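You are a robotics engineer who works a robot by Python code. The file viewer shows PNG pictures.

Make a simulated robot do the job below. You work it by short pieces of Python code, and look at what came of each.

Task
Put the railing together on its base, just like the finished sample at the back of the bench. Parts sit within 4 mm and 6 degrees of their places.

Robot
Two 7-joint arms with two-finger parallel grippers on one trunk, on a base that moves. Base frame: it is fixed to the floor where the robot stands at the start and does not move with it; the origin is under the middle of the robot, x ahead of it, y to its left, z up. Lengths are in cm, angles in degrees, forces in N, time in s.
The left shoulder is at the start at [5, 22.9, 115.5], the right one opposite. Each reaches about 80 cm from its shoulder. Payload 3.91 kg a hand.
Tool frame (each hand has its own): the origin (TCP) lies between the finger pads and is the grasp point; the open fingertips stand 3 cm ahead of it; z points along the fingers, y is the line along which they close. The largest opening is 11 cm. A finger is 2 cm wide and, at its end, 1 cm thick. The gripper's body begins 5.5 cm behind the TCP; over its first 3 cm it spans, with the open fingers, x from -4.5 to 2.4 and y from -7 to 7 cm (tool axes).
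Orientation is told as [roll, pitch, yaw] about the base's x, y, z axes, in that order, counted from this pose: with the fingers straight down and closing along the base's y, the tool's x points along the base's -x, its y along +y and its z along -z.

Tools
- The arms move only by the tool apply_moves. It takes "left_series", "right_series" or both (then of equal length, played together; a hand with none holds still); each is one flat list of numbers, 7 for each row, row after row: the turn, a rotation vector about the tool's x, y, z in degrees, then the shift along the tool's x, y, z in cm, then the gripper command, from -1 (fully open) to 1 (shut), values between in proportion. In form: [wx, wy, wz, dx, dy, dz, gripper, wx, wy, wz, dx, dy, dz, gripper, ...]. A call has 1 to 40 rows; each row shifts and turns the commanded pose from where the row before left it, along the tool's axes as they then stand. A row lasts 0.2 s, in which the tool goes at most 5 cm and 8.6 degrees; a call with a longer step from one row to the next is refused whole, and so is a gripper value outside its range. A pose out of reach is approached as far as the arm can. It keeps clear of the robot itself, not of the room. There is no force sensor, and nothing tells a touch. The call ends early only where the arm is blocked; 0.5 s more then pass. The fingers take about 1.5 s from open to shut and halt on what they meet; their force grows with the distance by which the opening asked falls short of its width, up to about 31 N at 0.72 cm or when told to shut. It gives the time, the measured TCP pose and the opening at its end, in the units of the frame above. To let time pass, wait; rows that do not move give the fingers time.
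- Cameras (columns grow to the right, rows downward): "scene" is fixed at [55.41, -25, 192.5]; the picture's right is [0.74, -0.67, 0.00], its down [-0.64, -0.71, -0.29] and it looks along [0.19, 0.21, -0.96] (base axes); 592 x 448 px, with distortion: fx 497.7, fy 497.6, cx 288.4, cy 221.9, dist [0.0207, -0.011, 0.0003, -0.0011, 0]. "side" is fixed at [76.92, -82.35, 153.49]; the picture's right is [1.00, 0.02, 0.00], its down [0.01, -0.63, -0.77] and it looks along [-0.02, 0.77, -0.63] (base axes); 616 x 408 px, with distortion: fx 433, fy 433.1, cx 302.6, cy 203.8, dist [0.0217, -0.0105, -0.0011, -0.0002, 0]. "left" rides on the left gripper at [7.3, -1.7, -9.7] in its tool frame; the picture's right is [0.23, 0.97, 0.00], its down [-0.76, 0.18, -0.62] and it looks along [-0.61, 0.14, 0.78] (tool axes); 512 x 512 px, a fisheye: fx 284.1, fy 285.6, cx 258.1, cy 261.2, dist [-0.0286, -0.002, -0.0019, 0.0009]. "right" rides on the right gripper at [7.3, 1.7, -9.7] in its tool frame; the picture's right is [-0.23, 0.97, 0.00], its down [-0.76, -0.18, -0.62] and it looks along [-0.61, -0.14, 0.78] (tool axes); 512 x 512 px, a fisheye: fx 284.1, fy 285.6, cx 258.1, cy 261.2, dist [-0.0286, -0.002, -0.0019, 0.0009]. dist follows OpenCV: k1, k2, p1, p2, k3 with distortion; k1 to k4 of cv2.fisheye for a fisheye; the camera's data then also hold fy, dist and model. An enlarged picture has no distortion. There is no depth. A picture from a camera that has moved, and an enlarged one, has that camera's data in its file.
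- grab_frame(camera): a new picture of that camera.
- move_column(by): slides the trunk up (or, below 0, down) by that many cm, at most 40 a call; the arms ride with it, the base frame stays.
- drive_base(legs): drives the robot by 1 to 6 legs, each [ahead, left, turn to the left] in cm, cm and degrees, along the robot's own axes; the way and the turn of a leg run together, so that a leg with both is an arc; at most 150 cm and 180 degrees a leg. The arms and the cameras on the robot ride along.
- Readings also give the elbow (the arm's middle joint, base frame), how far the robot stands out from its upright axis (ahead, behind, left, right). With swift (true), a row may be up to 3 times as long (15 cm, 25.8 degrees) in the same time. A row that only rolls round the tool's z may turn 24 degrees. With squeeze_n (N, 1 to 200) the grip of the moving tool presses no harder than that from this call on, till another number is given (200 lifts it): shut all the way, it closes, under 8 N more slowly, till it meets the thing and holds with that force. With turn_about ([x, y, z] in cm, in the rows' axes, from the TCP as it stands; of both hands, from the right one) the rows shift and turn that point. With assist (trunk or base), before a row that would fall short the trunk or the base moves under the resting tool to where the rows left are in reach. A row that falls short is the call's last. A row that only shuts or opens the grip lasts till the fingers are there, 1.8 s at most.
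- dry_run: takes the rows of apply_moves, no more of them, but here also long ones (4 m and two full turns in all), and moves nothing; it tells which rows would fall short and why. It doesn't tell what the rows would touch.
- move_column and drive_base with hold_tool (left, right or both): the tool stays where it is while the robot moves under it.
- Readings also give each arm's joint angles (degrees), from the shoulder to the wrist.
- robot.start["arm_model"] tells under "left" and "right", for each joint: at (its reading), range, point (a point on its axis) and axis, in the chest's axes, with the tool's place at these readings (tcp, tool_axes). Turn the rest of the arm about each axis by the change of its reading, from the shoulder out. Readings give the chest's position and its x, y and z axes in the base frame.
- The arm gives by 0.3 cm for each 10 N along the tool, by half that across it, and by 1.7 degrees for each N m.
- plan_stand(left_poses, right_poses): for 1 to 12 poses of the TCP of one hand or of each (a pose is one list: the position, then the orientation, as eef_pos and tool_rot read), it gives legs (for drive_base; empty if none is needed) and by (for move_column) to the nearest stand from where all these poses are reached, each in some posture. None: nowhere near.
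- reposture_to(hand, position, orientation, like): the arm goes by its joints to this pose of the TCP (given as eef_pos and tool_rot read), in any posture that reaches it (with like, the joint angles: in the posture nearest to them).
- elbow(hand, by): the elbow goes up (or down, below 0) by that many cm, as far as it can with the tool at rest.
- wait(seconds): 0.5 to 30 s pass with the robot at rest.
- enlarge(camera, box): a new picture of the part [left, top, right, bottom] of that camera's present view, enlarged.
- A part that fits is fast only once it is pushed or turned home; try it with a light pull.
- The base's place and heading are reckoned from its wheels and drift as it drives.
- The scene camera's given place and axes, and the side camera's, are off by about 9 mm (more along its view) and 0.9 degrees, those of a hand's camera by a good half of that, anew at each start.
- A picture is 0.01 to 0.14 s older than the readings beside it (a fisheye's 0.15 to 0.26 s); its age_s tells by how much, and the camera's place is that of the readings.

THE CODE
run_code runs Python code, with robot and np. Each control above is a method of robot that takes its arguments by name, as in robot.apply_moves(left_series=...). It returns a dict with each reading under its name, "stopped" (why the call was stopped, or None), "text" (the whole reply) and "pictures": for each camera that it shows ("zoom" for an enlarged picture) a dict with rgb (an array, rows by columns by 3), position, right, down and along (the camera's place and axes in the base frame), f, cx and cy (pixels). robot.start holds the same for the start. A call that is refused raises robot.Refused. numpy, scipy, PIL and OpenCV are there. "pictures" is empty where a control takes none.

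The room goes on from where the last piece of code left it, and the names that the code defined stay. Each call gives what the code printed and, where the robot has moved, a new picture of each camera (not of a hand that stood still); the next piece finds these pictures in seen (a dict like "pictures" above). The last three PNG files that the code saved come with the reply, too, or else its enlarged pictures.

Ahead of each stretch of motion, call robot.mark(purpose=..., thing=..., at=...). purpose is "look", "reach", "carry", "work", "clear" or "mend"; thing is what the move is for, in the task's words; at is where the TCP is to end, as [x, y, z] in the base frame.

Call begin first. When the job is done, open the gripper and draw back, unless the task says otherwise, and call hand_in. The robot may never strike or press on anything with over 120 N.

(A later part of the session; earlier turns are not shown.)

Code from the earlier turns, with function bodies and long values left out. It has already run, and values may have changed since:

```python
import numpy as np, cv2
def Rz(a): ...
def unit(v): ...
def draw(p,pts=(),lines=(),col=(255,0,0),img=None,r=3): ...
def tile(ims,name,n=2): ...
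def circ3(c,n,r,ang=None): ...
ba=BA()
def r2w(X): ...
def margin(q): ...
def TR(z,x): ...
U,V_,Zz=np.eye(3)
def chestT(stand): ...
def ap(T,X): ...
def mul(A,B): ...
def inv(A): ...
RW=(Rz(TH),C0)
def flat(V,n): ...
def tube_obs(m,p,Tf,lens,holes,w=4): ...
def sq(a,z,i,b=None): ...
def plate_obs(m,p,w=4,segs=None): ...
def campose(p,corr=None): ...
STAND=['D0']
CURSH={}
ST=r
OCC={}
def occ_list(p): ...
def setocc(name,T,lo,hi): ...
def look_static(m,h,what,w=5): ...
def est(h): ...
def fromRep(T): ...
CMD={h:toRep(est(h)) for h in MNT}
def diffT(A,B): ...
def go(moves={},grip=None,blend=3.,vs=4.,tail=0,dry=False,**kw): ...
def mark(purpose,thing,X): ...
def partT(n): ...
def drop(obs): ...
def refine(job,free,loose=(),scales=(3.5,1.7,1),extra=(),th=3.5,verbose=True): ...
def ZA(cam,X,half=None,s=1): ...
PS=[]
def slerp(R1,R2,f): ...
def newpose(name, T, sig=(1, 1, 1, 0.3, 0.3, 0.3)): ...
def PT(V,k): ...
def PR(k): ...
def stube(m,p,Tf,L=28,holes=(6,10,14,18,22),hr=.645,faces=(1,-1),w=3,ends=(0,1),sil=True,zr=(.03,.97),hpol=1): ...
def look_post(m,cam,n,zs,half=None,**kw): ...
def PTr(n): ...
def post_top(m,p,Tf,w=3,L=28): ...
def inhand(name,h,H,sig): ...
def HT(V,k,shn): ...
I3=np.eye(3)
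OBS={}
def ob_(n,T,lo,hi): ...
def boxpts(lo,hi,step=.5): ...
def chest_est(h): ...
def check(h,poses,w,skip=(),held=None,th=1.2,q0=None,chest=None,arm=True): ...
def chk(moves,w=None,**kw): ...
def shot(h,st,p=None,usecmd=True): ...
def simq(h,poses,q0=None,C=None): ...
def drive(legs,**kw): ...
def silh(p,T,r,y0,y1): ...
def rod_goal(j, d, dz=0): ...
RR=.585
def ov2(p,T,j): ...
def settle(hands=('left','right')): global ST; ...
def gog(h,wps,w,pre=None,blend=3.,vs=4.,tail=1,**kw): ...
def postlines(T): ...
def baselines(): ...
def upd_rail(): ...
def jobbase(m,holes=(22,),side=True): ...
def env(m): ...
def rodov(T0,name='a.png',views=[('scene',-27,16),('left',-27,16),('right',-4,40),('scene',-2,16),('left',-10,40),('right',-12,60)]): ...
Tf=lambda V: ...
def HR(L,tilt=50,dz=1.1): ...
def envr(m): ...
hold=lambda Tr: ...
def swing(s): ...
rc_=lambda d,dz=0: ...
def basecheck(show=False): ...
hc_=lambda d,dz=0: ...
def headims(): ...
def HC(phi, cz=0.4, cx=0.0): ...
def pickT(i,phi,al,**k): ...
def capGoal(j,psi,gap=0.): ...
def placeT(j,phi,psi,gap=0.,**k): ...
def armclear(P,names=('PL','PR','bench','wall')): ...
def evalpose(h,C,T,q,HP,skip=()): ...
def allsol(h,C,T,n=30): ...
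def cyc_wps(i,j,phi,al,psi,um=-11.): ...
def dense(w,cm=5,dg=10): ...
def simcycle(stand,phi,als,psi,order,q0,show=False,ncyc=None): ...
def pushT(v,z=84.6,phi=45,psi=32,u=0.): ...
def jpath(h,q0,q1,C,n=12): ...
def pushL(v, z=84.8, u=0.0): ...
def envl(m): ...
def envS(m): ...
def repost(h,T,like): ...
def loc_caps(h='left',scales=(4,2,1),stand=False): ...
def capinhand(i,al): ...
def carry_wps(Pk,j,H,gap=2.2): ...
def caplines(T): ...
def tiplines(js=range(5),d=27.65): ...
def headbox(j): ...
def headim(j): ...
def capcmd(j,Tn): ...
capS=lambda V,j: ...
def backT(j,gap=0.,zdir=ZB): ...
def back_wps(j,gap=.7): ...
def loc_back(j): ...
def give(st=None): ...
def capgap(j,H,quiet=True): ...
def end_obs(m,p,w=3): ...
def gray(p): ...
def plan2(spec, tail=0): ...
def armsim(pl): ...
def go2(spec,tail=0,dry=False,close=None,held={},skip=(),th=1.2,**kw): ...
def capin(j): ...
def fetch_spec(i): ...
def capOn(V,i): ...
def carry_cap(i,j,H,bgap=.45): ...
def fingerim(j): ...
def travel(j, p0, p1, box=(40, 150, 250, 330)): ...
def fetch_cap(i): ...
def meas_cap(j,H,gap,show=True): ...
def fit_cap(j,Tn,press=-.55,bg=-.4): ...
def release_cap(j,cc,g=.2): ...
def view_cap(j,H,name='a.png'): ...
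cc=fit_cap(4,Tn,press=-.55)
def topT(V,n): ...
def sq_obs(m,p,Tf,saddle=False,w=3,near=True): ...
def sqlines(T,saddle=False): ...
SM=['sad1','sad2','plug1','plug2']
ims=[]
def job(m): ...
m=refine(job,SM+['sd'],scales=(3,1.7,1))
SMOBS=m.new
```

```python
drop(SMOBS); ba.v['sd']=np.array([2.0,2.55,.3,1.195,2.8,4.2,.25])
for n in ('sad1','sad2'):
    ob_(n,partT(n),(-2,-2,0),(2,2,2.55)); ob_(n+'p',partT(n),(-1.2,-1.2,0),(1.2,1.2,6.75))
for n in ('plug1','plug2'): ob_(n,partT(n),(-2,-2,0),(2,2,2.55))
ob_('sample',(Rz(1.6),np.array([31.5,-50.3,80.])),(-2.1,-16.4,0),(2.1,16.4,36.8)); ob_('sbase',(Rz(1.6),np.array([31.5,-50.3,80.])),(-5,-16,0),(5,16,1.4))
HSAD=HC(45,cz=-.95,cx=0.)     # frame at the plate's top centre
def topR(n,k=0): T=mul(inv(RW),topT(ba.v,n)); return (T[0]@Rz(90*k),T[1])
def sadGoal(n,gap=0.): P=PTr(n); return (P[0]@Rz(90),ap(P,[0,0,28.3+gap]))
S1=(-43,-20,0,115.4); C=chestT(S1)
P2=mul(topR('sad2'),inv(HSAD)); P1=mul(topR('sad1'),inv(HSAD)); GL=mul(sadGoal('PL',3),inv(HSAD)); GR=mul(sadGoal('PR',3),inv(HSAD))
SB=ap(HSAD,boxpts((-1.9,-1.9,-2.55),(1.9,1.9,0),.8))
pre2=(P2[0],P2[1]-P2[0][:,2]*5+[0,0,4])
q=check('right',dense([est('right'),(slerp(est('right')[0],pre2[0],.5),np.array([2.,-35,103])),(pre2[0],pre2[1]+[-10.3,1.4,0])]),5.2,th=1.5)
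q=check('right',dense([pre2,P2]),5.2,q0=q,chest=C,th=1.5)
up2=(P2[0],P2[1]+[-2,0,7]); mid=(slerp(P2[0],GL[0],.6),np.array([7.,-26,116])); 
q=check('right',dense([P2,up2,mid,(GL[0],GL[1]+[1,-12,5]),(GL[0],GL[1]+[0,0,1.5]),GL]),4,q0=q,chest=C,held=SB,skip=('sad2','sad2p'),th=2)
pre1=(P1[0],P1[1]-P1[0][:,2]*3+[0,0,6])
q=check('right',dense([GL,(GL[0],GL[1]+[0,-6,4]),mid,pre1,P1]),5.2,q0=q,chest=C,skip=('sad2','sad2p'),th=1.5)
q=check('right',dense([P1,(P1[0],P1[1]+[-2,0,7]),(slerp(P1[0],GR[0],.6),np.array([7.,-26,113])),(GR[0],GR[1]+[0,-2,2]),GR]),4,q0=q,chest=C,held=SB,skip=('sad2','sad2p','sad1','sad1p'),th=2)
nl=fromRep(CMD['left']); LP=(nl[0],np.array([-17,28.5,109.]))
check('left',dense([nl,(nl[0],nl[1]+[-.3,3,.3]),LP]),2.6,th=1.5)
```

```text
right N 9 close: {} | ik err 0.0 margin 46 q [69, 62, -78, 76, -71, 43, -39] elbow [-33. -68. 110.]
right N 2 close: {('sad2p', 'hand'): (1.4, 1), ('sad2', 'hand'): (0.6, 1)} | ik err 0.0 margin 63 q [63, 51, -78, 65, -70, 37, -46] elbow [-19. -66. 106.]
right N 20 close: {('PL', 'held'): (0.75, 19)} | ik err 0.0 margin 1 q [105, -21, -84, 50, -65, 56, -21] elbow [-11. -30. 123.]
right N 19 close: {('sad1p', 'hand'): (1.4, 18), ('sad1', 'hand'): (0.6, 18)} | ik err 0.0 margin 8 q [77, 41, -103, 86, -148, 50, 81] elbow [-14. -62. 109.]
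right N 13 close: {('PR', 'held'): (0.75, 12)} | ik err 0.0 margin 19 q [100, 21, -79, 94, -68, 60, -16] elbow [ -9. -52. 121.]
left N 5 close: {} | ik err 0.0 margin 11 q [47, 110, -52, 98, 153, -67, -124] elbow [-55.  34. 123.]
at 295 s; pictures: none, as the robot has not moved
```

```python
q00=check('right',dense([est('right'),(slerp(est('right')[0],pre2[0],.5),np.array([2.,-35,103])),(pre2[0],pre2[1]+[-10.3,1.4,0])]),5.2,th=1.5)
for S1 in [(-42,-13,0,115.4),(-40,-14,8,115.4),(-40,-10,0,115.4)]:
    C=chestT(S1); print(S1)
    q=check('right',dense([pre2,P2]),5.2,q0=q00,chest=C,th=0)
    q=check('right',dense([P2,up2,mid,(GL[0],GL[1]+[1,-12,5]),(GL[0],GL[1]+[0,0,1.5]),GL,(GL[0],GL[1]+[0,0,-3])]),4,q0=q,chest=C,skip=('sad2','sad2p','PL'),th=1)
    q=check('right',dense([GL,(GL[0],GL[1]+[0,-6,4]),mid,pre1,P1]),5.2,q0=q,chest=C,skip=('sad2','sad2p'),th=0)
    q=check('right',dense([P1,(P1[0],P1[1]+[-2,0,7]),(slerp(P1[0],GR[0],.6),np.array([7.,-26,113])),(GR[0],GR[1]+[0,-2,2]),GR]),4,q0=q,chest=C,skip=('sad2','sad2p','sad1','sad1p'),th=1)
C=chestT((-64,-1,0,115.4)); dl=unit(np.array([1,-1,0.]))
for nm,T in [('hand up',(TR(dl,Zz),np.array([-13,0,108.]))),('hand down',(TR(dl,-Zz),np.array([-13,0,108.]))),('place camR',(TR(U,-V_),np.array([-1,1.7,116.]))),('place camL',(TR(U,V_),np.array([-1,1.7,116.])))]:
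    print(nm)
    for q,P in allsol('left',C,T,24):
        if margin(q)>12 and P[3][1]>18: print('  ',np.round(q).astype(int),'mg %.0f'%margin(q),P[3].round(0))
```

```text
right N 9 close: {} | ik err 0.0 margin 46 q [69, 62, -78, 76, -71, 43, -39] elbow [-33. -68. 110.]
(-42, -13, 0, 115.4)
right N 2 close: {} | ik err 0.0 margin 55 q [61, 54, -74, 57, -60, 44, -60] elbow [-20. -60. 106.]
right N 21 close: {} | ik err 0.0 margin 17 q [98, -5, -82, 75, -76, 54, -11] elbow [ -7. -31. 120.]
right N 19 close: {} | ik err 0.0 margin 17 q [70, 51, -93, 87, -147, 45, 70] elbow [-17. -59. 108.]
right N 13 close: {} | ik err 0.0 margin 20 q [97, 33, -75, 103, -66, 64, -19] elbow [-10. -51. 119.]
(-40, -14, 8, 115.4)
right N 2 close: {} | ik err 0.0 margin 65 q [54, 72, -76, 73, -54, 35, -59] elbow [-18. -63. 109.]
right N 21 close: {} | ik err 0.0 margin 25 q [96, 3, -80, 86, -86, 56, 2] elbow [ -1. -32. 119.]
right N 19 close: {} | ik err 0.0 margin 11 q [62, 65, -87, 100, -153, 49, 77] elbow [-15. -61. 109.]
right N 13 close: {} | ik err 0.0 margin 15 q [94, 42, -70, 114, -72, 65, -8] elbow [ -5. -52. 118.]
(-40, -10, 0, 115.4)
right N 2 close: {} | ik err 0.0 margin 56 q [59, 58, -73, 58, -57, 45, -65] elbow [-19. -58. 107.]
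right N 21 close: {} | ik err 0.0 margin 23 q [98, 1, -82, 85, -79, 54, -5] elbow [ -4. -32. 120.]
right N 19 close: {} | ik err 0.0 margin 17 q [66, 57, -89, 91, -147, 44, 67] elbow [-18. -58. 108.]
right N 13 close: {} | ik err 0.0 margin 20 q [95, 39, -73, 110, -65, 65, -18] elbow [-10. -51. 118.]
hand up
   [  24   10  -24  119 -144   46   -8] mg 20 [-45.  26.  88.]
   [  56   40  -65  119    3  -28 -118] mg 25 [-38.  41. 102.]
   [  96   41 -111  119  150   37  120] mg 14 [-35.  41. 117.]
   [ 85  43 -99 119 -23 -33 -73] mg 25 [-35.  42. 113.]
hand down
   [ 30  21 -33 119  31 -38   9] mg 25 [-43.  32.  91.]
   [ 75  44 -87 119 -16 -30  93] mg 25 [-36.  42. 109.]
   [ 57  41 -66 119   2 -28  64] mg 25 [-38.  41. 102.]
   [  99   40 -115  119  149   38  -56] mg 15 [-34.  41. 118.]
place camR
   [ 119   10 -126   96   19  -71 -149] mg 21 [-32.  26. 130.]
   [ 49  -3 -35  96 -27 -64 129] mg 20 [-35.  19.  96.]
place camL
   [ 53   2 -41  96 -24 -67 -44] mg 25 [-33.  22.  98.]
   [ 75  17 -71  96  -9 -75 -16] mg 40 [-30.  29. 108.]
at 295 s; pictures: none, as the robot has not moved
```

```python
Cn=chest_est('left'); print(Cn[1]); DRV=np.array([-41.,-12,0])-Cn[1]*[1,1,0]; print(DRV)
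nl=fromRep(CMD['left']); C3=chestT((-64,-1,0,115.4))
for az,el,xd,pos in [(-30,-15,(0,.4,-1),(-19,23,108)),(-35,-25,(0,.6,-1),(-19,23,106)),(-25,-10,(0,.3,-1),(-17,24,106))]:
    zd=Rz(az)@np.array([np.cos(np.radians(el)),0,np.sin(np.radians(el))]); LP=(TR(zd,np.array(xd,float)),np.array(pos,float))
    q=check('left',dense([nl,(nl[0],nl[1]+[-.3,3,.3]),LP]),2.6,th=1.5)
    LP3=mul(C3,mul(inv(Cn),LP))
    Q,e,mg,st_=simq('left',dense([LP3,(TR(dl,-Zz),np.array([-13,0,108.])),(TR(U,V_),np.array([-8,1.7,120.]))]),q,C3); print('   ',Q[-1].round(),e,mg,st_)
```

```text
[-53.579 -18.329 115.263]
[12.579  6.329  0.   ]
left N 7 close: {} | ik err 0.0 margin 2 q [91, 125, -95, 127, 153, -30, -89] elbow [-65.  31. 115.]
    [  89.   23.  -93.  110.  163.   86. -171.] 13.568162543535179 1.0 78.05977039612542
left N 5 close: {} | ik err 0.0 margin 5 q [71, 122, -82, 124, 156, -34, -99] elbow [-63.  32. 120.]
    [ -65.  146.   57.  120.  163.   75. -151.] 15.220564408857653 1.0 63.55195290602972
left N 7 close: {} | ik err 0.0 margin 2 q [102, 124, -109, 125, 152, -23, -90] elbow [-64.  31. 111.]
    [  89.   23.  -93.  110.  163.   86. -171.] 13.56816254353427 1.0 78.05977039612175
at 295 s; pictures: none, as the robot has not moved
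```

```python
release_cap(4,cc,.2)
nl=fromRep(CMD['left']); nr=fromRep(CMD['right'])
LP=(nl[0],np.array([-11.,24,107.]))
pre2=(P2[0],P2[1]-P2[0][:,2]*5+[0,0,5])
Rw=[(nr[0],nr[1]+[-.5,-4,.8],2.5),(slerp(nr[0],pre2[0],.5),np.array([0.,-38,102])),(pre2[0],pre2[1]-DRV)]
mark('reach','saddle',P2[1])
r=go2({'left':dict(w=[(nl[0],nl[1]+[-.3,3,.3],2.),LP],blend=2.),'right':dict(w=Rw,grip=[(3,5.3)])})
if r:
    drive([[float(DRV[0]),float(DRV[1]),0]]); settle()
```

```text
t 296.0 stopped None chest z 115.27
  left [ -0.98  17.77 104.47] act-cmd [ 0.   -0.06 -0.01  0.09  0.08 -0.05] w 2.56 q [50, 68, -34, 88, 111, -69, -94] elb [-38.  33. 108.]
left N 14 close: {('PL', 'hand'): (1.19, 0), ('rodin4', 'hand'): (0.39, 0), ('capin3', 'hand'): (0.81, 0), ('capin4', 'hand'): (-0.06, 0)} | ik err 0.0 margin 21 q [48, 97, -46, 98, 139, -63, -110] elbow [-50.  36. 118.]
right N 14 close: {} | ik err 0.0 margin 43 q [65, 67, -71, 71, -63, 50, -52] elbow [-36. -69. 110.]
arm-arm min 29.4 at row 0 of 14
t 299.3 stopped None chest z 115.64
  left [-10.98  24.   107.02] act-cmd [ 0.02  0.    0.02  0.08 -0.05  0.07] w 2.56 q [32, 99, -34, 98, 143, -60, -114] elb [-50.  35. 120.]
  right [  4.28 -61.13  92.95] act-cmd [ 0.04 -0.04  0.01  0.02 -0.12 -0.11] w 5.34 q [63, 67, -69, 71, -64, 50, -52] elb [-36. -69. 110.]
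t 300.8 stopped None chest z 115.57
  left [  1.53  30.3  107.02] act-cmd [-0.02 -0.04 -0.    0.01  0.   -0.09] w 2.56 q [32, 99, -34, 98, 143, -60, -114] elb [-37.  42. 120.]
  right [ 16.82 -54.97  93.06] act-cmd [-0.03  0.01  0.01 -0.01  0.03  0.03] w 5.34 q [63, 67, -69, 71, -64, 50, -52] elb [-23. -63. 110.]
base [27.57, 3.45, 14.7] chest [-41.138 -12.093 115.476]
at 301 s; pictures: scene, right, left, side
```

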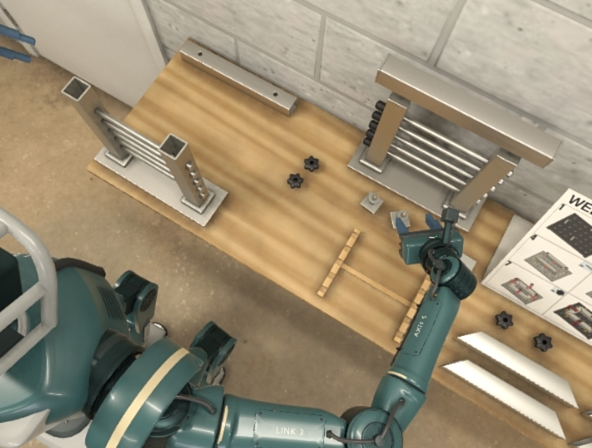

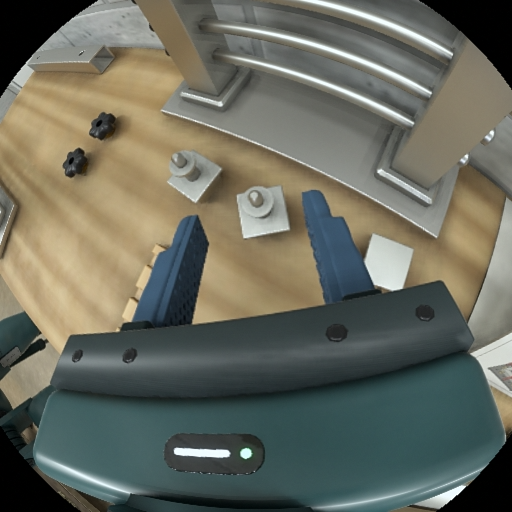

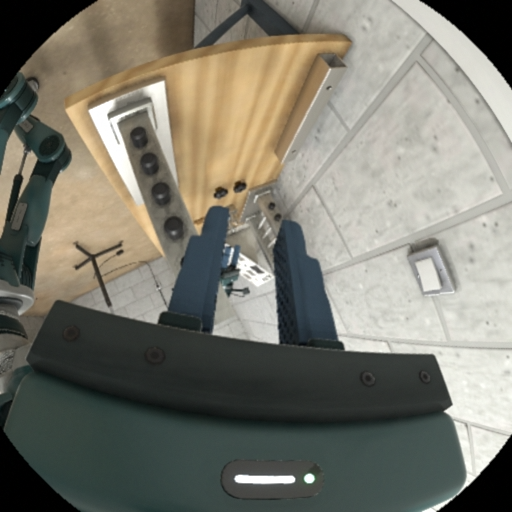

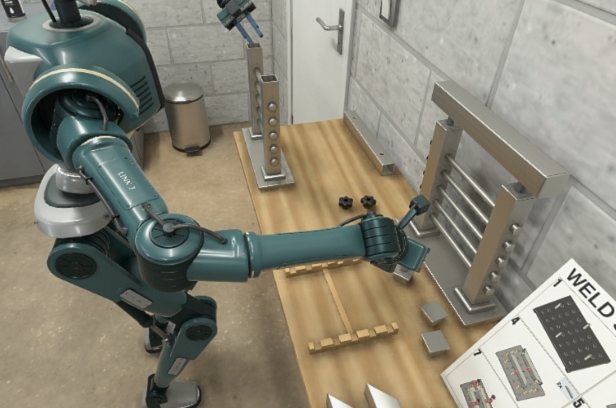

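```python
sl,sr=CURSH['left'],CURSH['right']; DS=STAND[-1]
def pin_obs(m,p,Tf,w=3):
    m.circ(p,lambda V:(ap(Tf(V),[0,0,V['sd'][4]]),Tf(V)[0][:,2],V['sd'][3]),'disc',w=w,px=2,n=16)
    m.circ(p,lambda V:(ap(Tf(V),[0,0,V['sd'][5]]),Tf(V)[0][:,2],V['sd'][6]),'pin',w=w,px=2,n=10)
def ovS(name='b.png'):
    ims=[]
    for n in ('sad2','sad1','plug1'):
        p=ZA('right',ap(flat(ba.v,n),[0,0,3]),40); ims.append(draw(p,lines=sqlines(topT(ba.v,n),n[0]=='s')))
    tile(ims,name,3)
def envS(m):
    PS[:]=[]
    for n in ('sad2','sad1'):
        p=ZA('right',ap(flat(ba.v,n),[0,0,3]),40); pin_obs(m,p,lambda V,n=n:topT(V,n)); PS.append(p)
    PS.extend(look_static(m,'right',['rail:-11'],3)); PS.extend(look_static(m,'left',['rail:11'],3))
    PS.extend(look_post(m,'left','PL',[10],60,ends=(),zr=(.08,.7),holes=())); p=ZA('left',r2w([0,15,81]),60); plate_obs(m,p,3); PS.append(p)
ovS('c.png')
m=refine(envS,[DS,sl,sr],scales=(8,4,2,1)); ba.show(DS,sl,sr); tile([m.img(p) for p in PS],'a.png',3); KEEP=m.new; ovS()
for h in ('left','right'): print(h,diffT(fromRep(CMD[h]),est(h)))
```

```text
cost 13.7 n 110 it 0
D4 [ 0.011 -0.033  0.291  0.461  0.531 -0.01 ] +- [0.037 0.038 0.08  0.095 0.104 0.029]
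s204l [ 0.015  0.023  0.003  0.02   0.014 -0.031] +- [0.068 0.087 0.08  0.09  0.094 0.086]
s205r [ 0.017 -0.036  0.01   0.002  0.025 -0.037] +- [0.081 0.073 0.081 0.081 0.101 0.082]
left [-0.03  -0.068  0.035  0.045  0.    -0.124]
right [-0.066  0.013  0.058 -0.018  0.084  0.05 ]
at 301 s; pictures: c.png, a.png, b.png
```

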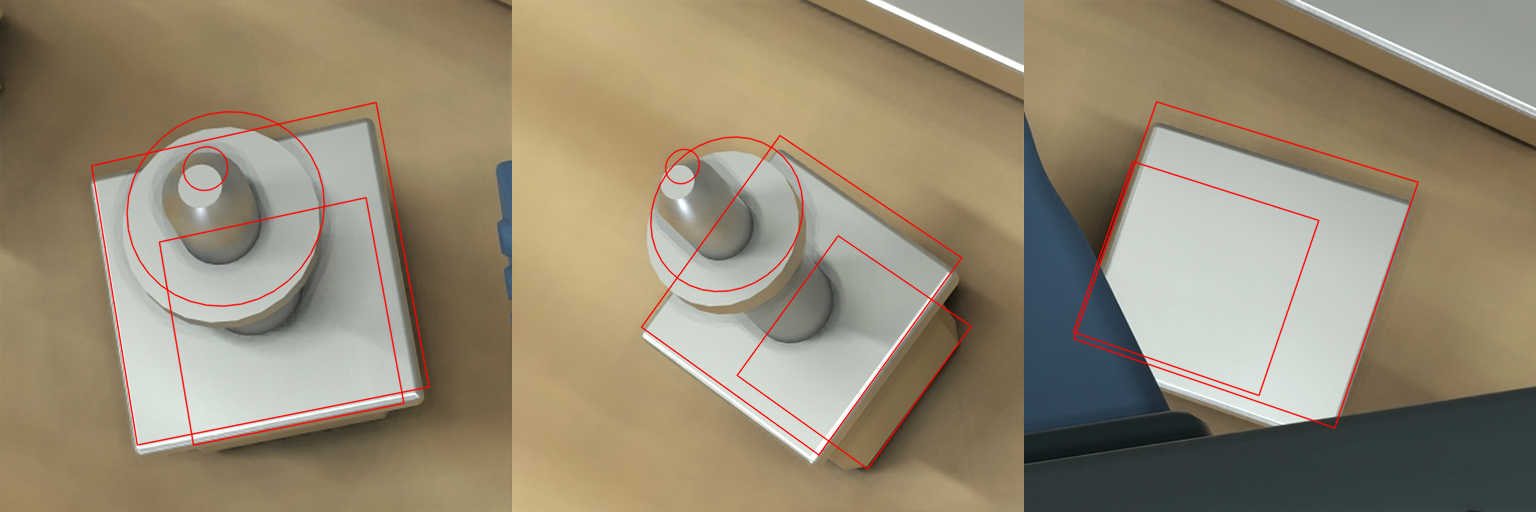

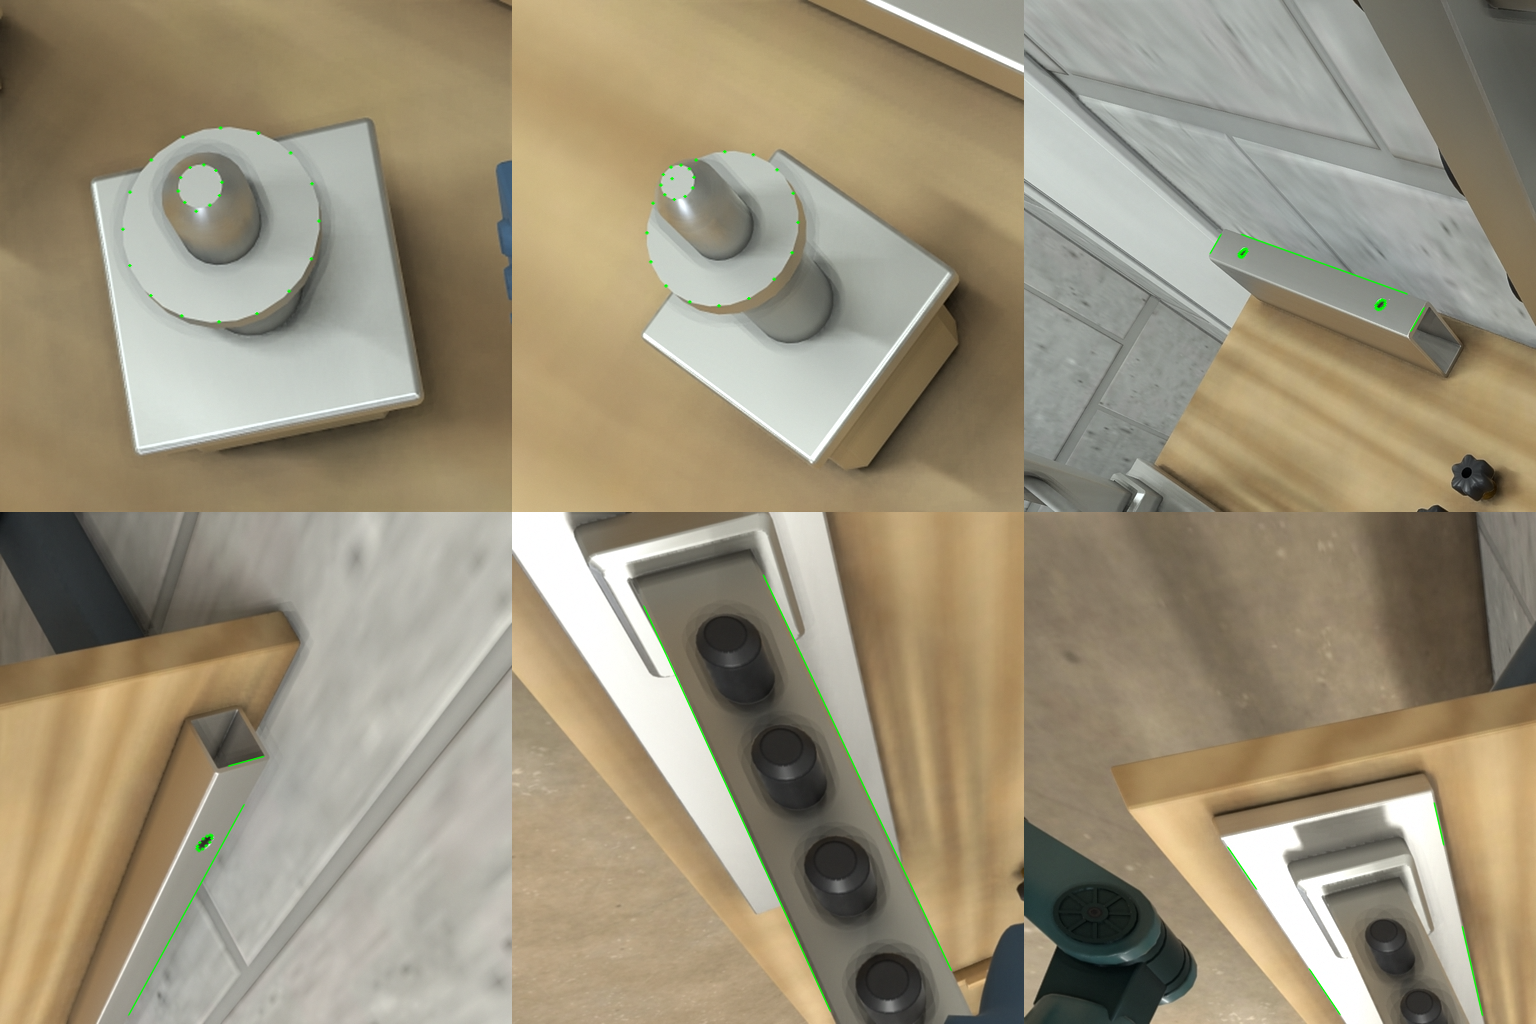

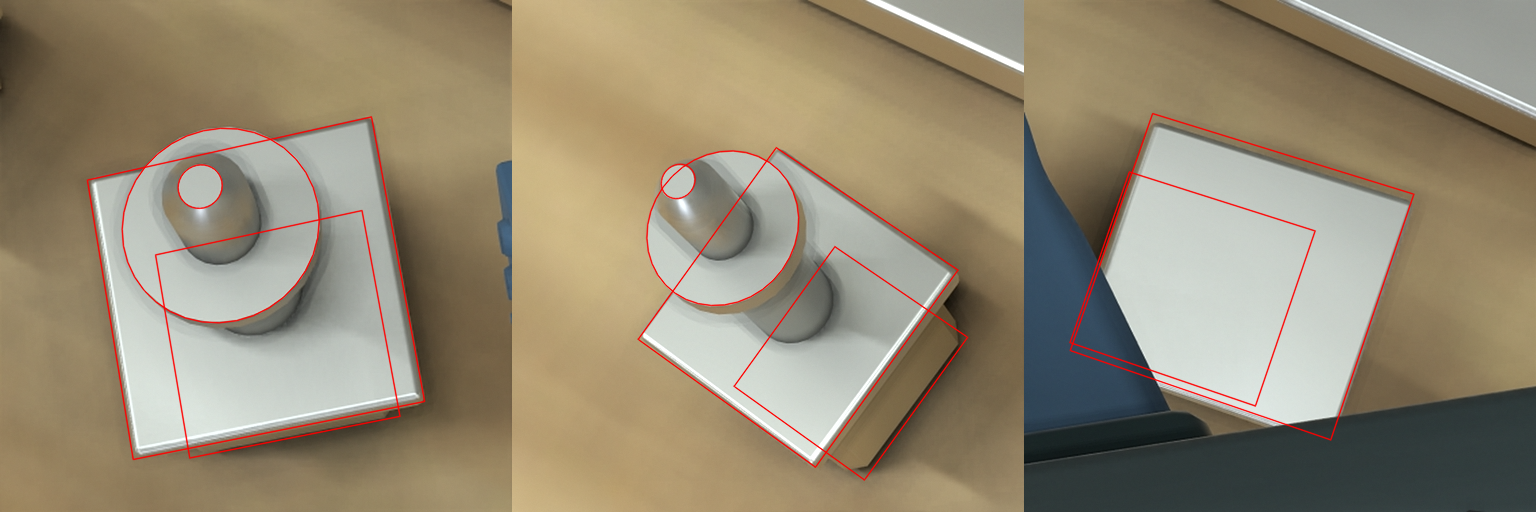

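```python
def meas_top(n,show=False):
    k=newpose(n+'top',mul(PTr(n),(I3,np.array([0,0,28.]))),(.3,.3,1.,.4,.4,.02)); Tf=lambda V:mul(PT(V,k),(I3,np.array([0,0,-28.])))
    def job(m):
        PS[:]=[]; p=ZA('scene',ap(Tf(ba.v),[0,0,27]),22); post_top(m,p,Tf); PS.append(p)
    oc=OCC.pop(n); m=refine(job,[k],scales=(3,1.7,1),verbose=False); OCC[n]=oc; drop(m.new)
    print(n,'top - model',diffT(mul(PTr(n),(I3,np.array([0,0,28.]))),PR(k)),len(m.new)); return PR(k),m.img(PS[0])
TOP={}; ims=[]
for n in ('PL','PR'): TOP[n],im=meas_top(n); ims.append(im)
def sadGoal(n,gap=0.): R,t=TOP[n]; return (R@Rz(90),ap(TOP[n],[0,0,.3+gap]))
P2=mul(topR('sad2'),inv(HSAD)); zt=P2[0][:,2]
W=[(P2[0],P2[1]-zt*1.5+[0,0,2.]),P2+(1.2,)]
chk({'right':W},th=1.2,blend=1.5)
mark('reach','saddle',P2[1])
gog('right',W,0,blend=1.5)
def sad_inhand(H,h='right',saddle=True,env=None):
    s=CURSH[h]; kc=inhand('sqH',h,H,(1.5,1.5,1.5,.2,.2,.15)); Tf=lambda V:HT(V,kc,s)
    def job(m):
        PS[:]=[]; p=ZA(h,ap(Tf(ba.v),[0,0,1.5 if saddle else 0]),85); PS.append(p)
        if saddle: pin_obs(m,p,Tf)
        sq_obs(m,p,Tf,saddle,near=False)
    m=refine(job,[kc],scales=(3,1.7,1)); ba.show(kc); drop(m.new); return PT(ba.v,kc),draw(PS[0],lines=sqlines(Tf(ba.v),saddle),img=m.img(PS[0]))
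Hs,im=sad_inhand(HSAD); tile(ims+[im],'a.png',3)
```

```text
PL top - model [-0.003 -0.005 -0.001 -0.09   0.087  0.439] 8
PR top - model [ 0.004 -0.001 -0.002 -0.096  0.066  0.199] 8
right N 6 close: {('sad2', 'hand'): (0.65, 5)} | ik err 0.0 margin 56 q [57, 56, -69, 58, -62, 45, -61] elbow [-20. -60. 106.]
t 304.0 stopped None chest z 115.57
  right [ 19.47 -52.46  84.41] act-cmd [-0.05  0.03  0.    0.14 -0.12 -0.04] w 3.93 q [56, 56, -68, 59, -62, 44, -60] elb [-20. -60. 106.]
cost 3.7 n 56 it 0
sqH_73 [-0.755  0.568 -0.095  0.003  0.011 -0.092] +- [0.279 0.239 0.697 0.023 0.02  0.049]
at 304 s; pictures: scene, right, side, a.png
```

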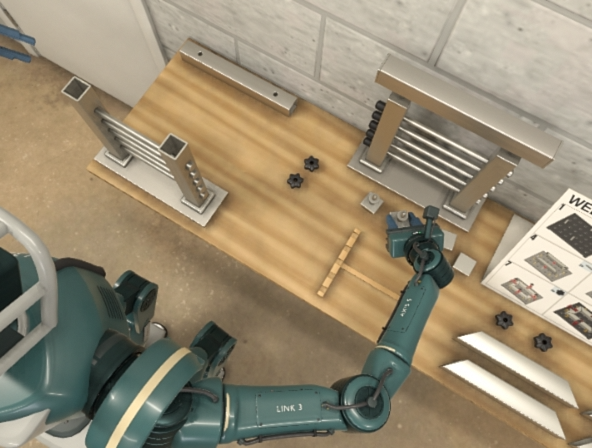

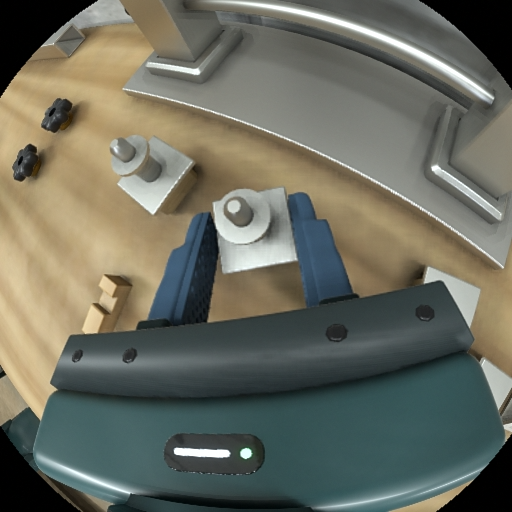

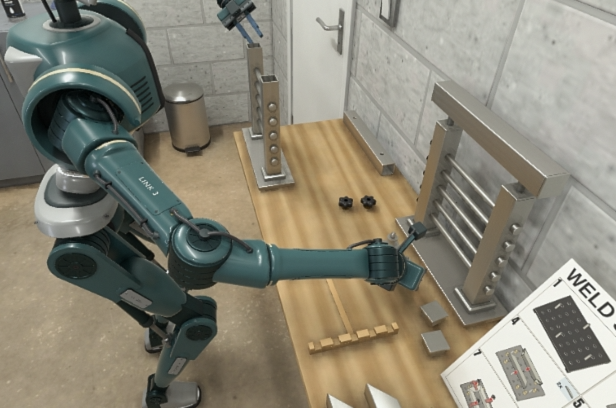

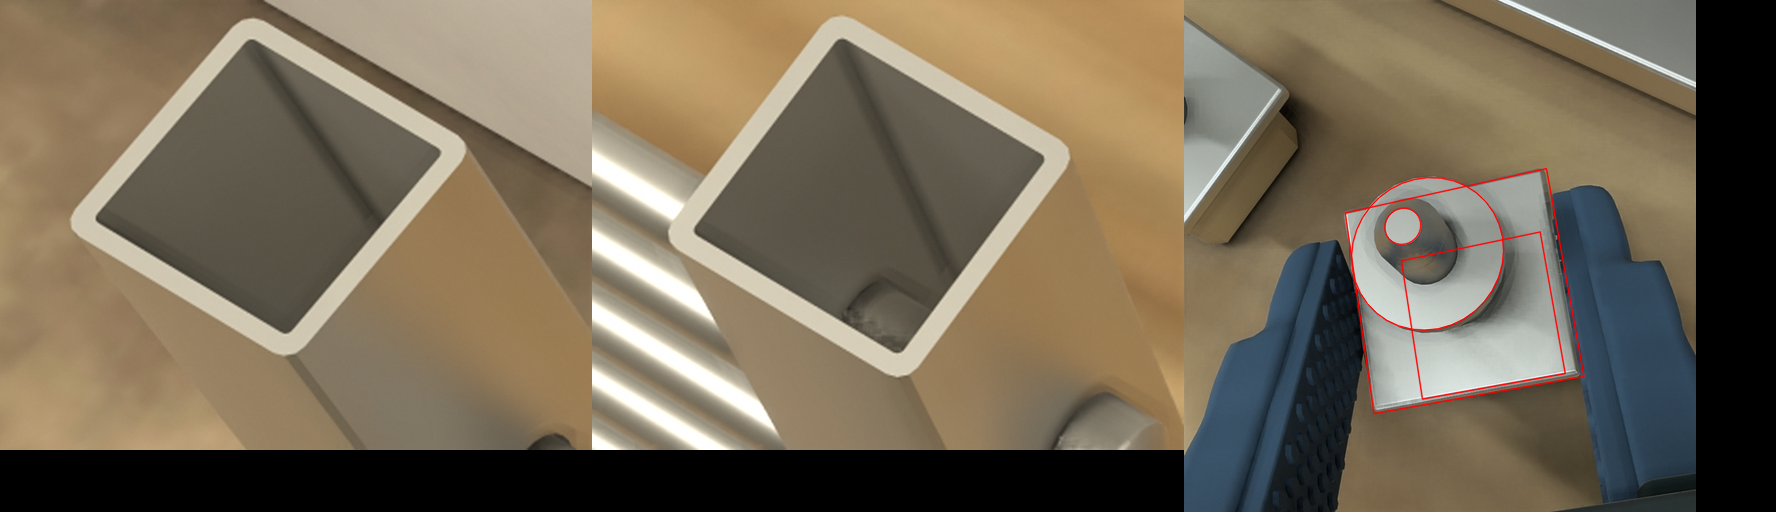

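```python
def carry_sad(n,post,H):
    now=fromRep(CMD['right']); G=mul(sadGoal(post,2.9),inv(H)); OBS.pop(n); OBS.pop(n+'p')
    W=[(now[0],now[1]+[-1,0,6],2.5),(slerp(now[0],G[0],.6),np.array([8.,-30 if post=='PL' else -32,113 if post=='PL' else 110]))]
    W+=[(G[0],G[1]+[1.5,-14,4.5]),(G[0],G[1]+[0,-1.5,2.])] if post=='PL' else [(G[0],G[1]+[1,-4,3.])]
    W+=[G+(1.2,)]
    mark('carry','saddle',mul(sadGoal(post,0),inv(H))[1])
    return go2({'right':dict(w=W)},tail=2,held={'right':SB},th=2.)
def meas_sad(post,H,gap,h='right'):
    s=CURSH[h]; kc=inhand('sqH',h,H,(.7,.7,.3,.1,.1,.1)); Tf=lambda V:HT(V,kc,s); Tp=mul(RW,mul(TOP[post],(I3,np.array([0,0,-28.]))))
    def job(m):
        PS[:]=[]; T=Tf(ba.v); p=ZA(h,ap(T,[0,0,1.5]),85); pin_obs(m,p,Tf); sq_obs(m,p,Tf,True,near=False); PS.append(p)
        p=ZA('scene',ap(T,[0,0,1]),22); pin_obs(m,p,Tf); sq_obs(m,p,Tf,True,near=False); PS.append(p)
        setocc('sadp',T,(-2.1,-2.1,-2.6),(2.1,2.1,0.1))
        p=ZA(h,ap(Tp,[0,0,18]),60); stube(m,p,lambda V:Tp,ends=(1,),holes=(),zr=(.1,.97)); PS.append(p)
        p=ZA(h,ap(flat(ba.v,'rail'),[0,11,3.9]),60); tube_obs(m,p,lambda V:flat(V,'rail'),lambda V:V['rlen'],[(lambda V,j=j:j*V['hole'][2],lambda V:V['hole'][3]) for j in (-1,1)],3); PS.append(p)
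        OCC.pop('sadp')
        p=ZA('side',ap(T,[0,0,0]),22); pin_obs(m,p,Tf); PS.append(p)
    m=refine(job,[s,kc],[s],scales=(3,1.7,1)); ba.show(s,kc); Tn=mul(inv(RW),Tf(ba.v)); T=Tf(ba.v)
    ims=[m.img(p) for p in PS]; p=ZA('left',ap(T,[0,0,-1]),40); ims.append(draw(p,lines=sqlines(T,True)))
    tile(ims,'a.png',3); drop(m.new); print('saddle - goal',diffT(sadGoal(post,gap),Tn),'hand-cmd',diffT(fromRep(CMD[h]),est(h))); return Tn
Hs=mul(HSAD,(I3,np.array([0,0,-.05])))
if carry_sad('sad2','PL',Hs): Tn=meas_sad('PL',Hs,2.9)
```

```text
right N 27 close: {('bench', 'held'): (1.05, 0), ('PL', 'held'): (0.69, 24)} | ik err 0.0 margin 19 q [100, -4, -79, 77, -76, 58, -9] elbow [ -6. -31. 121.]
arm-arm min 15.6 at row 24 of 27
t 309.5 stopped None chest z 115.72
  right [ -0.06  11.27 114.52] act-cmd [-0.03  0.01  0.02  0.    0.05  0.01] w 3.93 q [97, -4, -76, 77, -80, 60, -8] elb [ -5. -31. 120.]
cost 7.4 n 74 it 1
dropped ['end']
s207r [ 0.288 -0.151 -0.003  0.116 -0.177  0.033] +- [0.158 0.091 0.18  0.139 0.099 0.167]
sqH_74 [-0.121  0.354 -0.069  0.005  0.044 -0.003] +- [0.174 0.159 0.276 0.018 0.014 0.043]
saddle - goal [-0.351  0.132  0.13  -0.504  0.144  0.151] hand-cmd [-0.292  0.132  0.137 -0.15   0.269  0.219]
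at 310 s; pictures: scene, right, side, a.png
```

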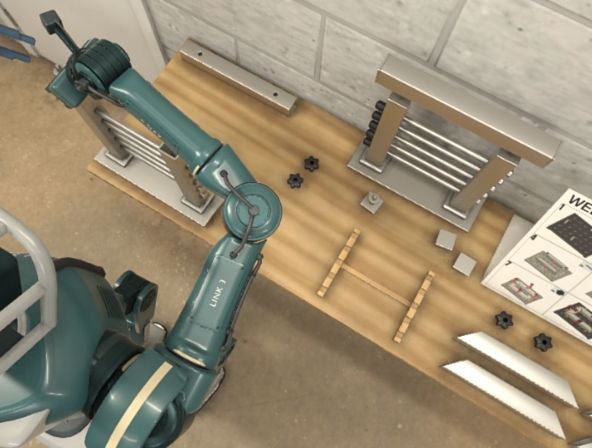

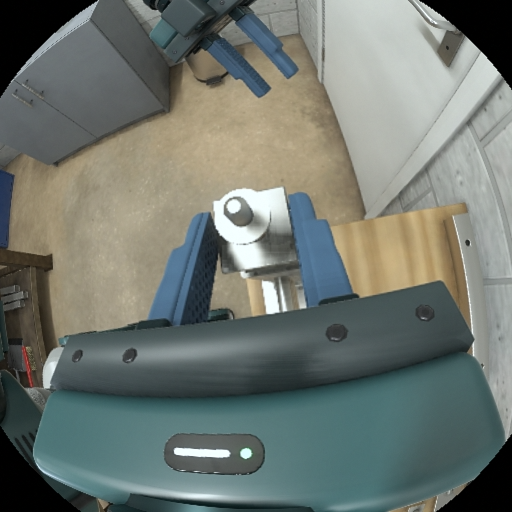

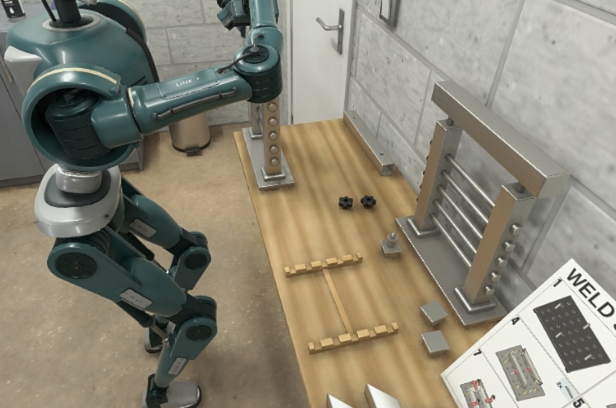

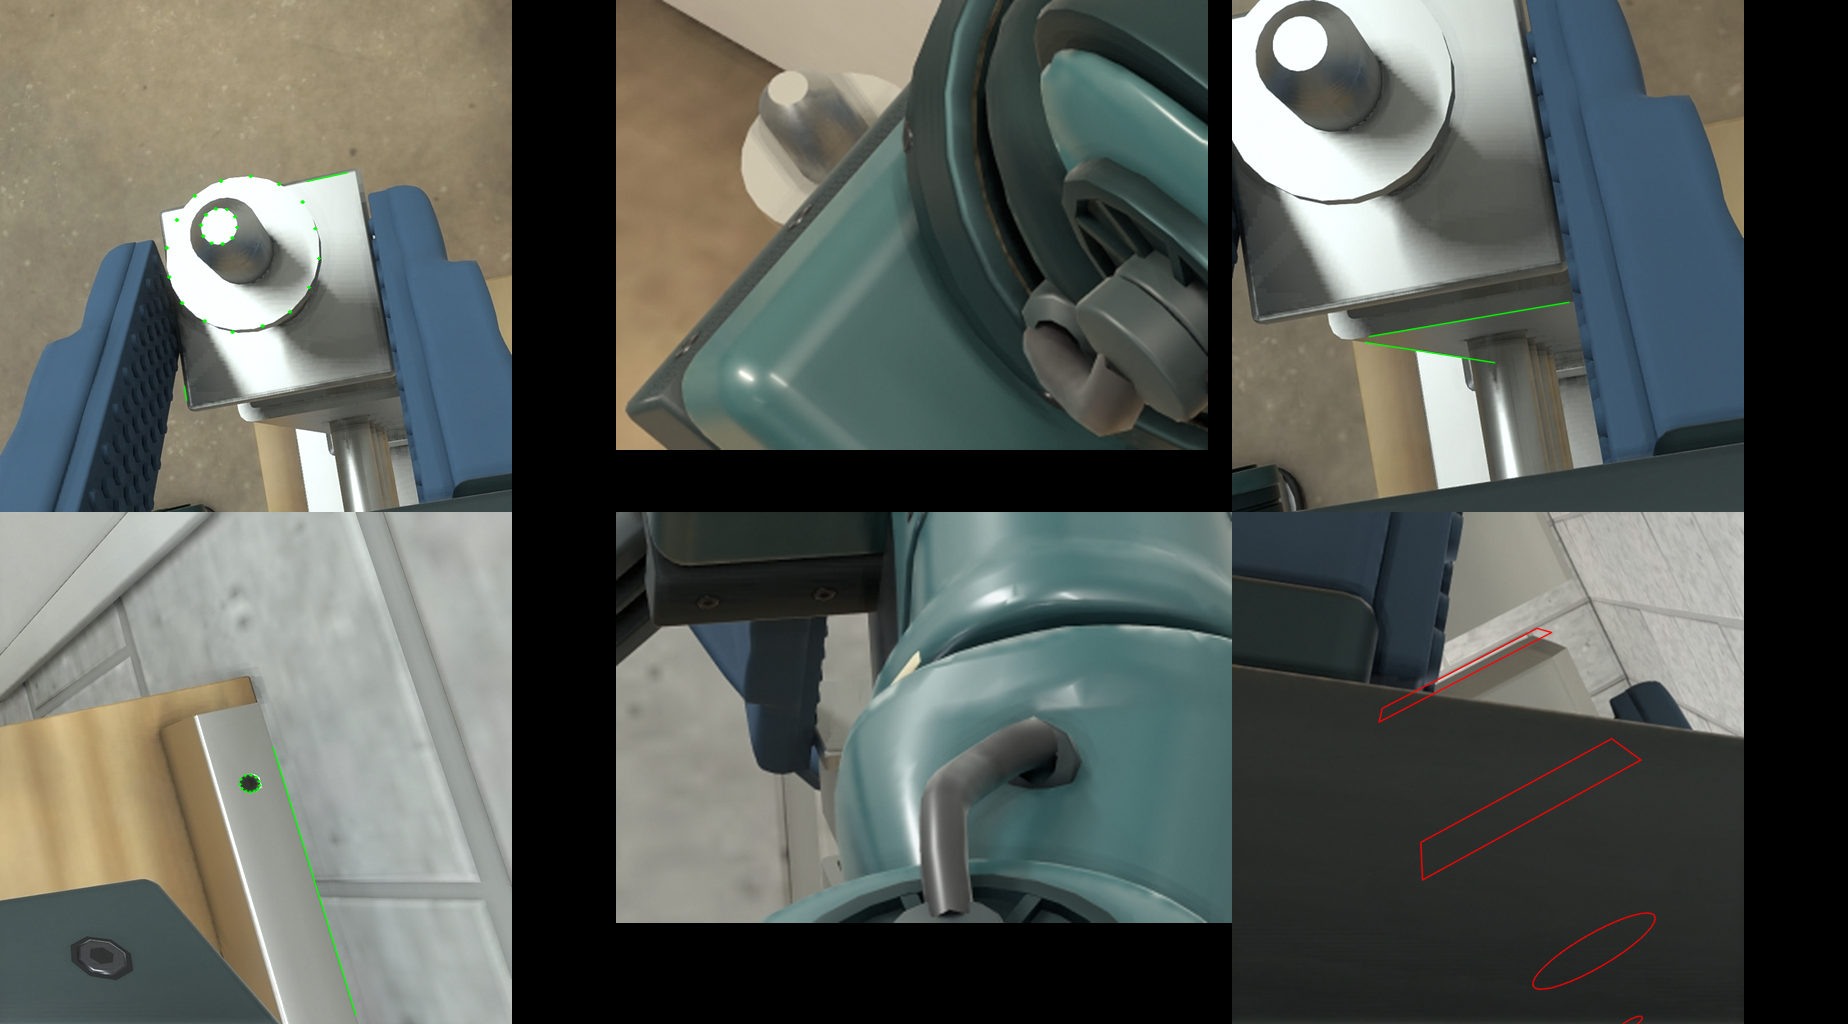

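```python
def meas_sad(post,H,gap,h='right',pinuv=None):
    s=CURSH[h]; ba.v[s]=np.zeros(6); kc=inhand('sqH',h,H,(.5,.5,.3,.1,.1,.1)); Tf=lambda V:HT(V,kc,s); Tp=mul(RW,mul(TOP[post],(I3,np.array([0,0,-28.]))))
    global occ_list; oc=occ_list
    def job(m):
        global occ_list
        PS[:]=[]; T=Tf(ba.v); p=ZA(h,ap(T,[0,0,1.5]),85); pin_obs(m,p,Tf); sq_obs(m,p,Tf,True,near=False); PS.append(p)
        occ_list=lambda p:[]
        p=ZA('scene',ap(T,[0,0,3]),14); m.circ(p,lambda V:(ap(Tf(V),[0,0,V['sd'][5]]),Tf(V)[0][:,2],V['sd'][6]),'pin',w=5,px=1.5,n=12,pol=-1); PS.append(p)
        occ_list=oc
        setocc('sadp',T,(-2.05,-2.05,-.4),(2.05,2.05,0.1)); setocc('sadq',T,(-1.5,-1.5,-2.6),(1.5,1.5,0.1))
        p=ZA(h,ap(Tp,[0,-2,26]),45); stube(m,p,lambda V:Tp,ends=(1,),holes=(),zr=(.5,.97)); PS.append(p)
        p=ZA(h,ap(flat(ba.v,'rail'),[0,11 if post=='PL' else -5,3.9]),60); tube_obs(m,p,lambda V:flat(V,'rail'),lambda V:V['rlen'],[(lambda V,j=j:j*V['hole'][2],lambda V:V['hole'][3]) for j in (-1,1)],3); PS.append(p)
        OCC.pop('sadp'); OCC.pop('sadq')
    try: m=refine(job,[s,kc],scales=(3,1.7,1))
    finally: occ_list=oc
    ba.show(s,kc); Tn=mul(inv(RW),Tf(ba.v)); T=Tf(ba.v)
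    ims=[m.img(p) for p in PS]; ims[1]=draw(PS[1],lines=sqlines(T,True)[2:],img=ims[1]); ims[2]=draw(PS[2],lines=postlines(Tp)[:5]+silh(PS[2],mul(RW,rod_goal(4,27.65,-.06)),RR,-5.7,-12),img=ims[2])
    tile(ims[:3],'a.png',3); drop(m.new); print('saddle - goal',diffT(sadGoal(post,gap),Tn),'hand-cmd',diffT(fromRep(CMD[h]),est(h))); return Tn
Tn=meas_sad('PL',Hs,2.9)
```

```text
cost 22.9 n 84 it 2
dropped ['end']
s207r [ 0.189 -0.036  0.057  0.046 -0.113  0.095] +- [0.06  0.074 0.054 0.021 0.017 0.03 ]
sqH_75 [-0.066  0.328 -0.077  0.001  0.043  0.013] +- [0.321 0.161 0.283 0.017 0.021 0.042]
saddle - goal [-0.281  0.126  0.056 -0.364  0.173  0.03 ] hand-cmd [-0.228  0.126  0.044 -0.036  0.242  0.106]
at 310 s; pictures: a.png
```

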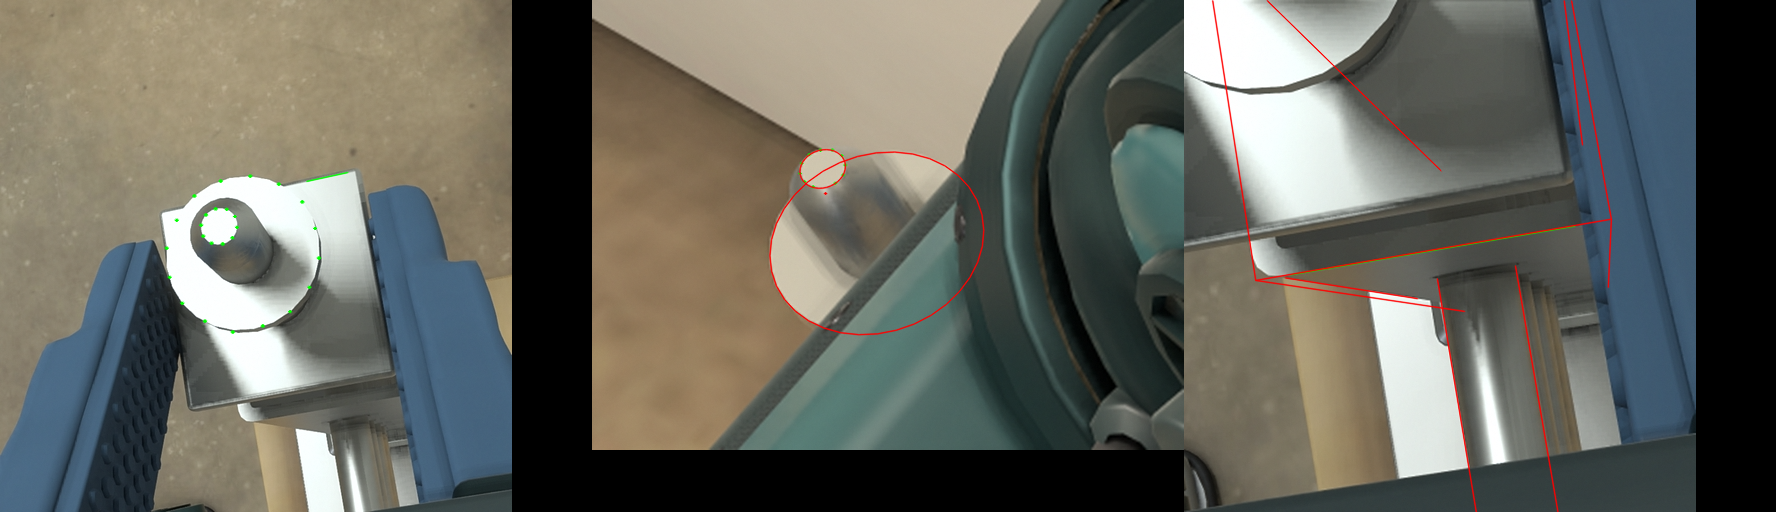

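```python
def sadcmd(post,Tn):
    Cc=mul(inv(Tn),fromRep(CMD['right'])); R0=Tn[0]
    return lambda gap: mul((slerp(R0,sadGoal(post)[0],.5),sadGoal(post,gap)[1]),Cc)
sc=sadcmd('PL',Tn); mark('work','saddle',sc(0)[1])
go({'right':[sc(2.55)+(.25,),sc(1.0)+(.35,)]},blend=.1,tail=2); print(give())
T=mul(RW,sadGoal('PL',1.)); shot('left',ST,usecmd=False)
tile([draw(p,lines=sqlines(T,True)[2:]) for p in (ZA('right',ap(T,[0,0,1.]),85),ZA('scene',ap(T,[0,0,3]),14))]+[ZA('left',ap(T,[0,0,-1]),40)['rgb']],'a.png',3)
```

```text
t 311.6 stopped None chest z 115.63
  right [  0.18  11.14 112.55] act-cmd [-0.07  0.01  0.02 -0.05  0.17  0.01] w 3.93 q [96, -3, -78, 78, -80, 58, -8] elb [ -5. -31. 119.]
{'left': [0.04, 0.03, 0.03], 'right': [-0.19, -0.0, 0.13]}
at 312 s; pictures: scene, right, side, a.png
```

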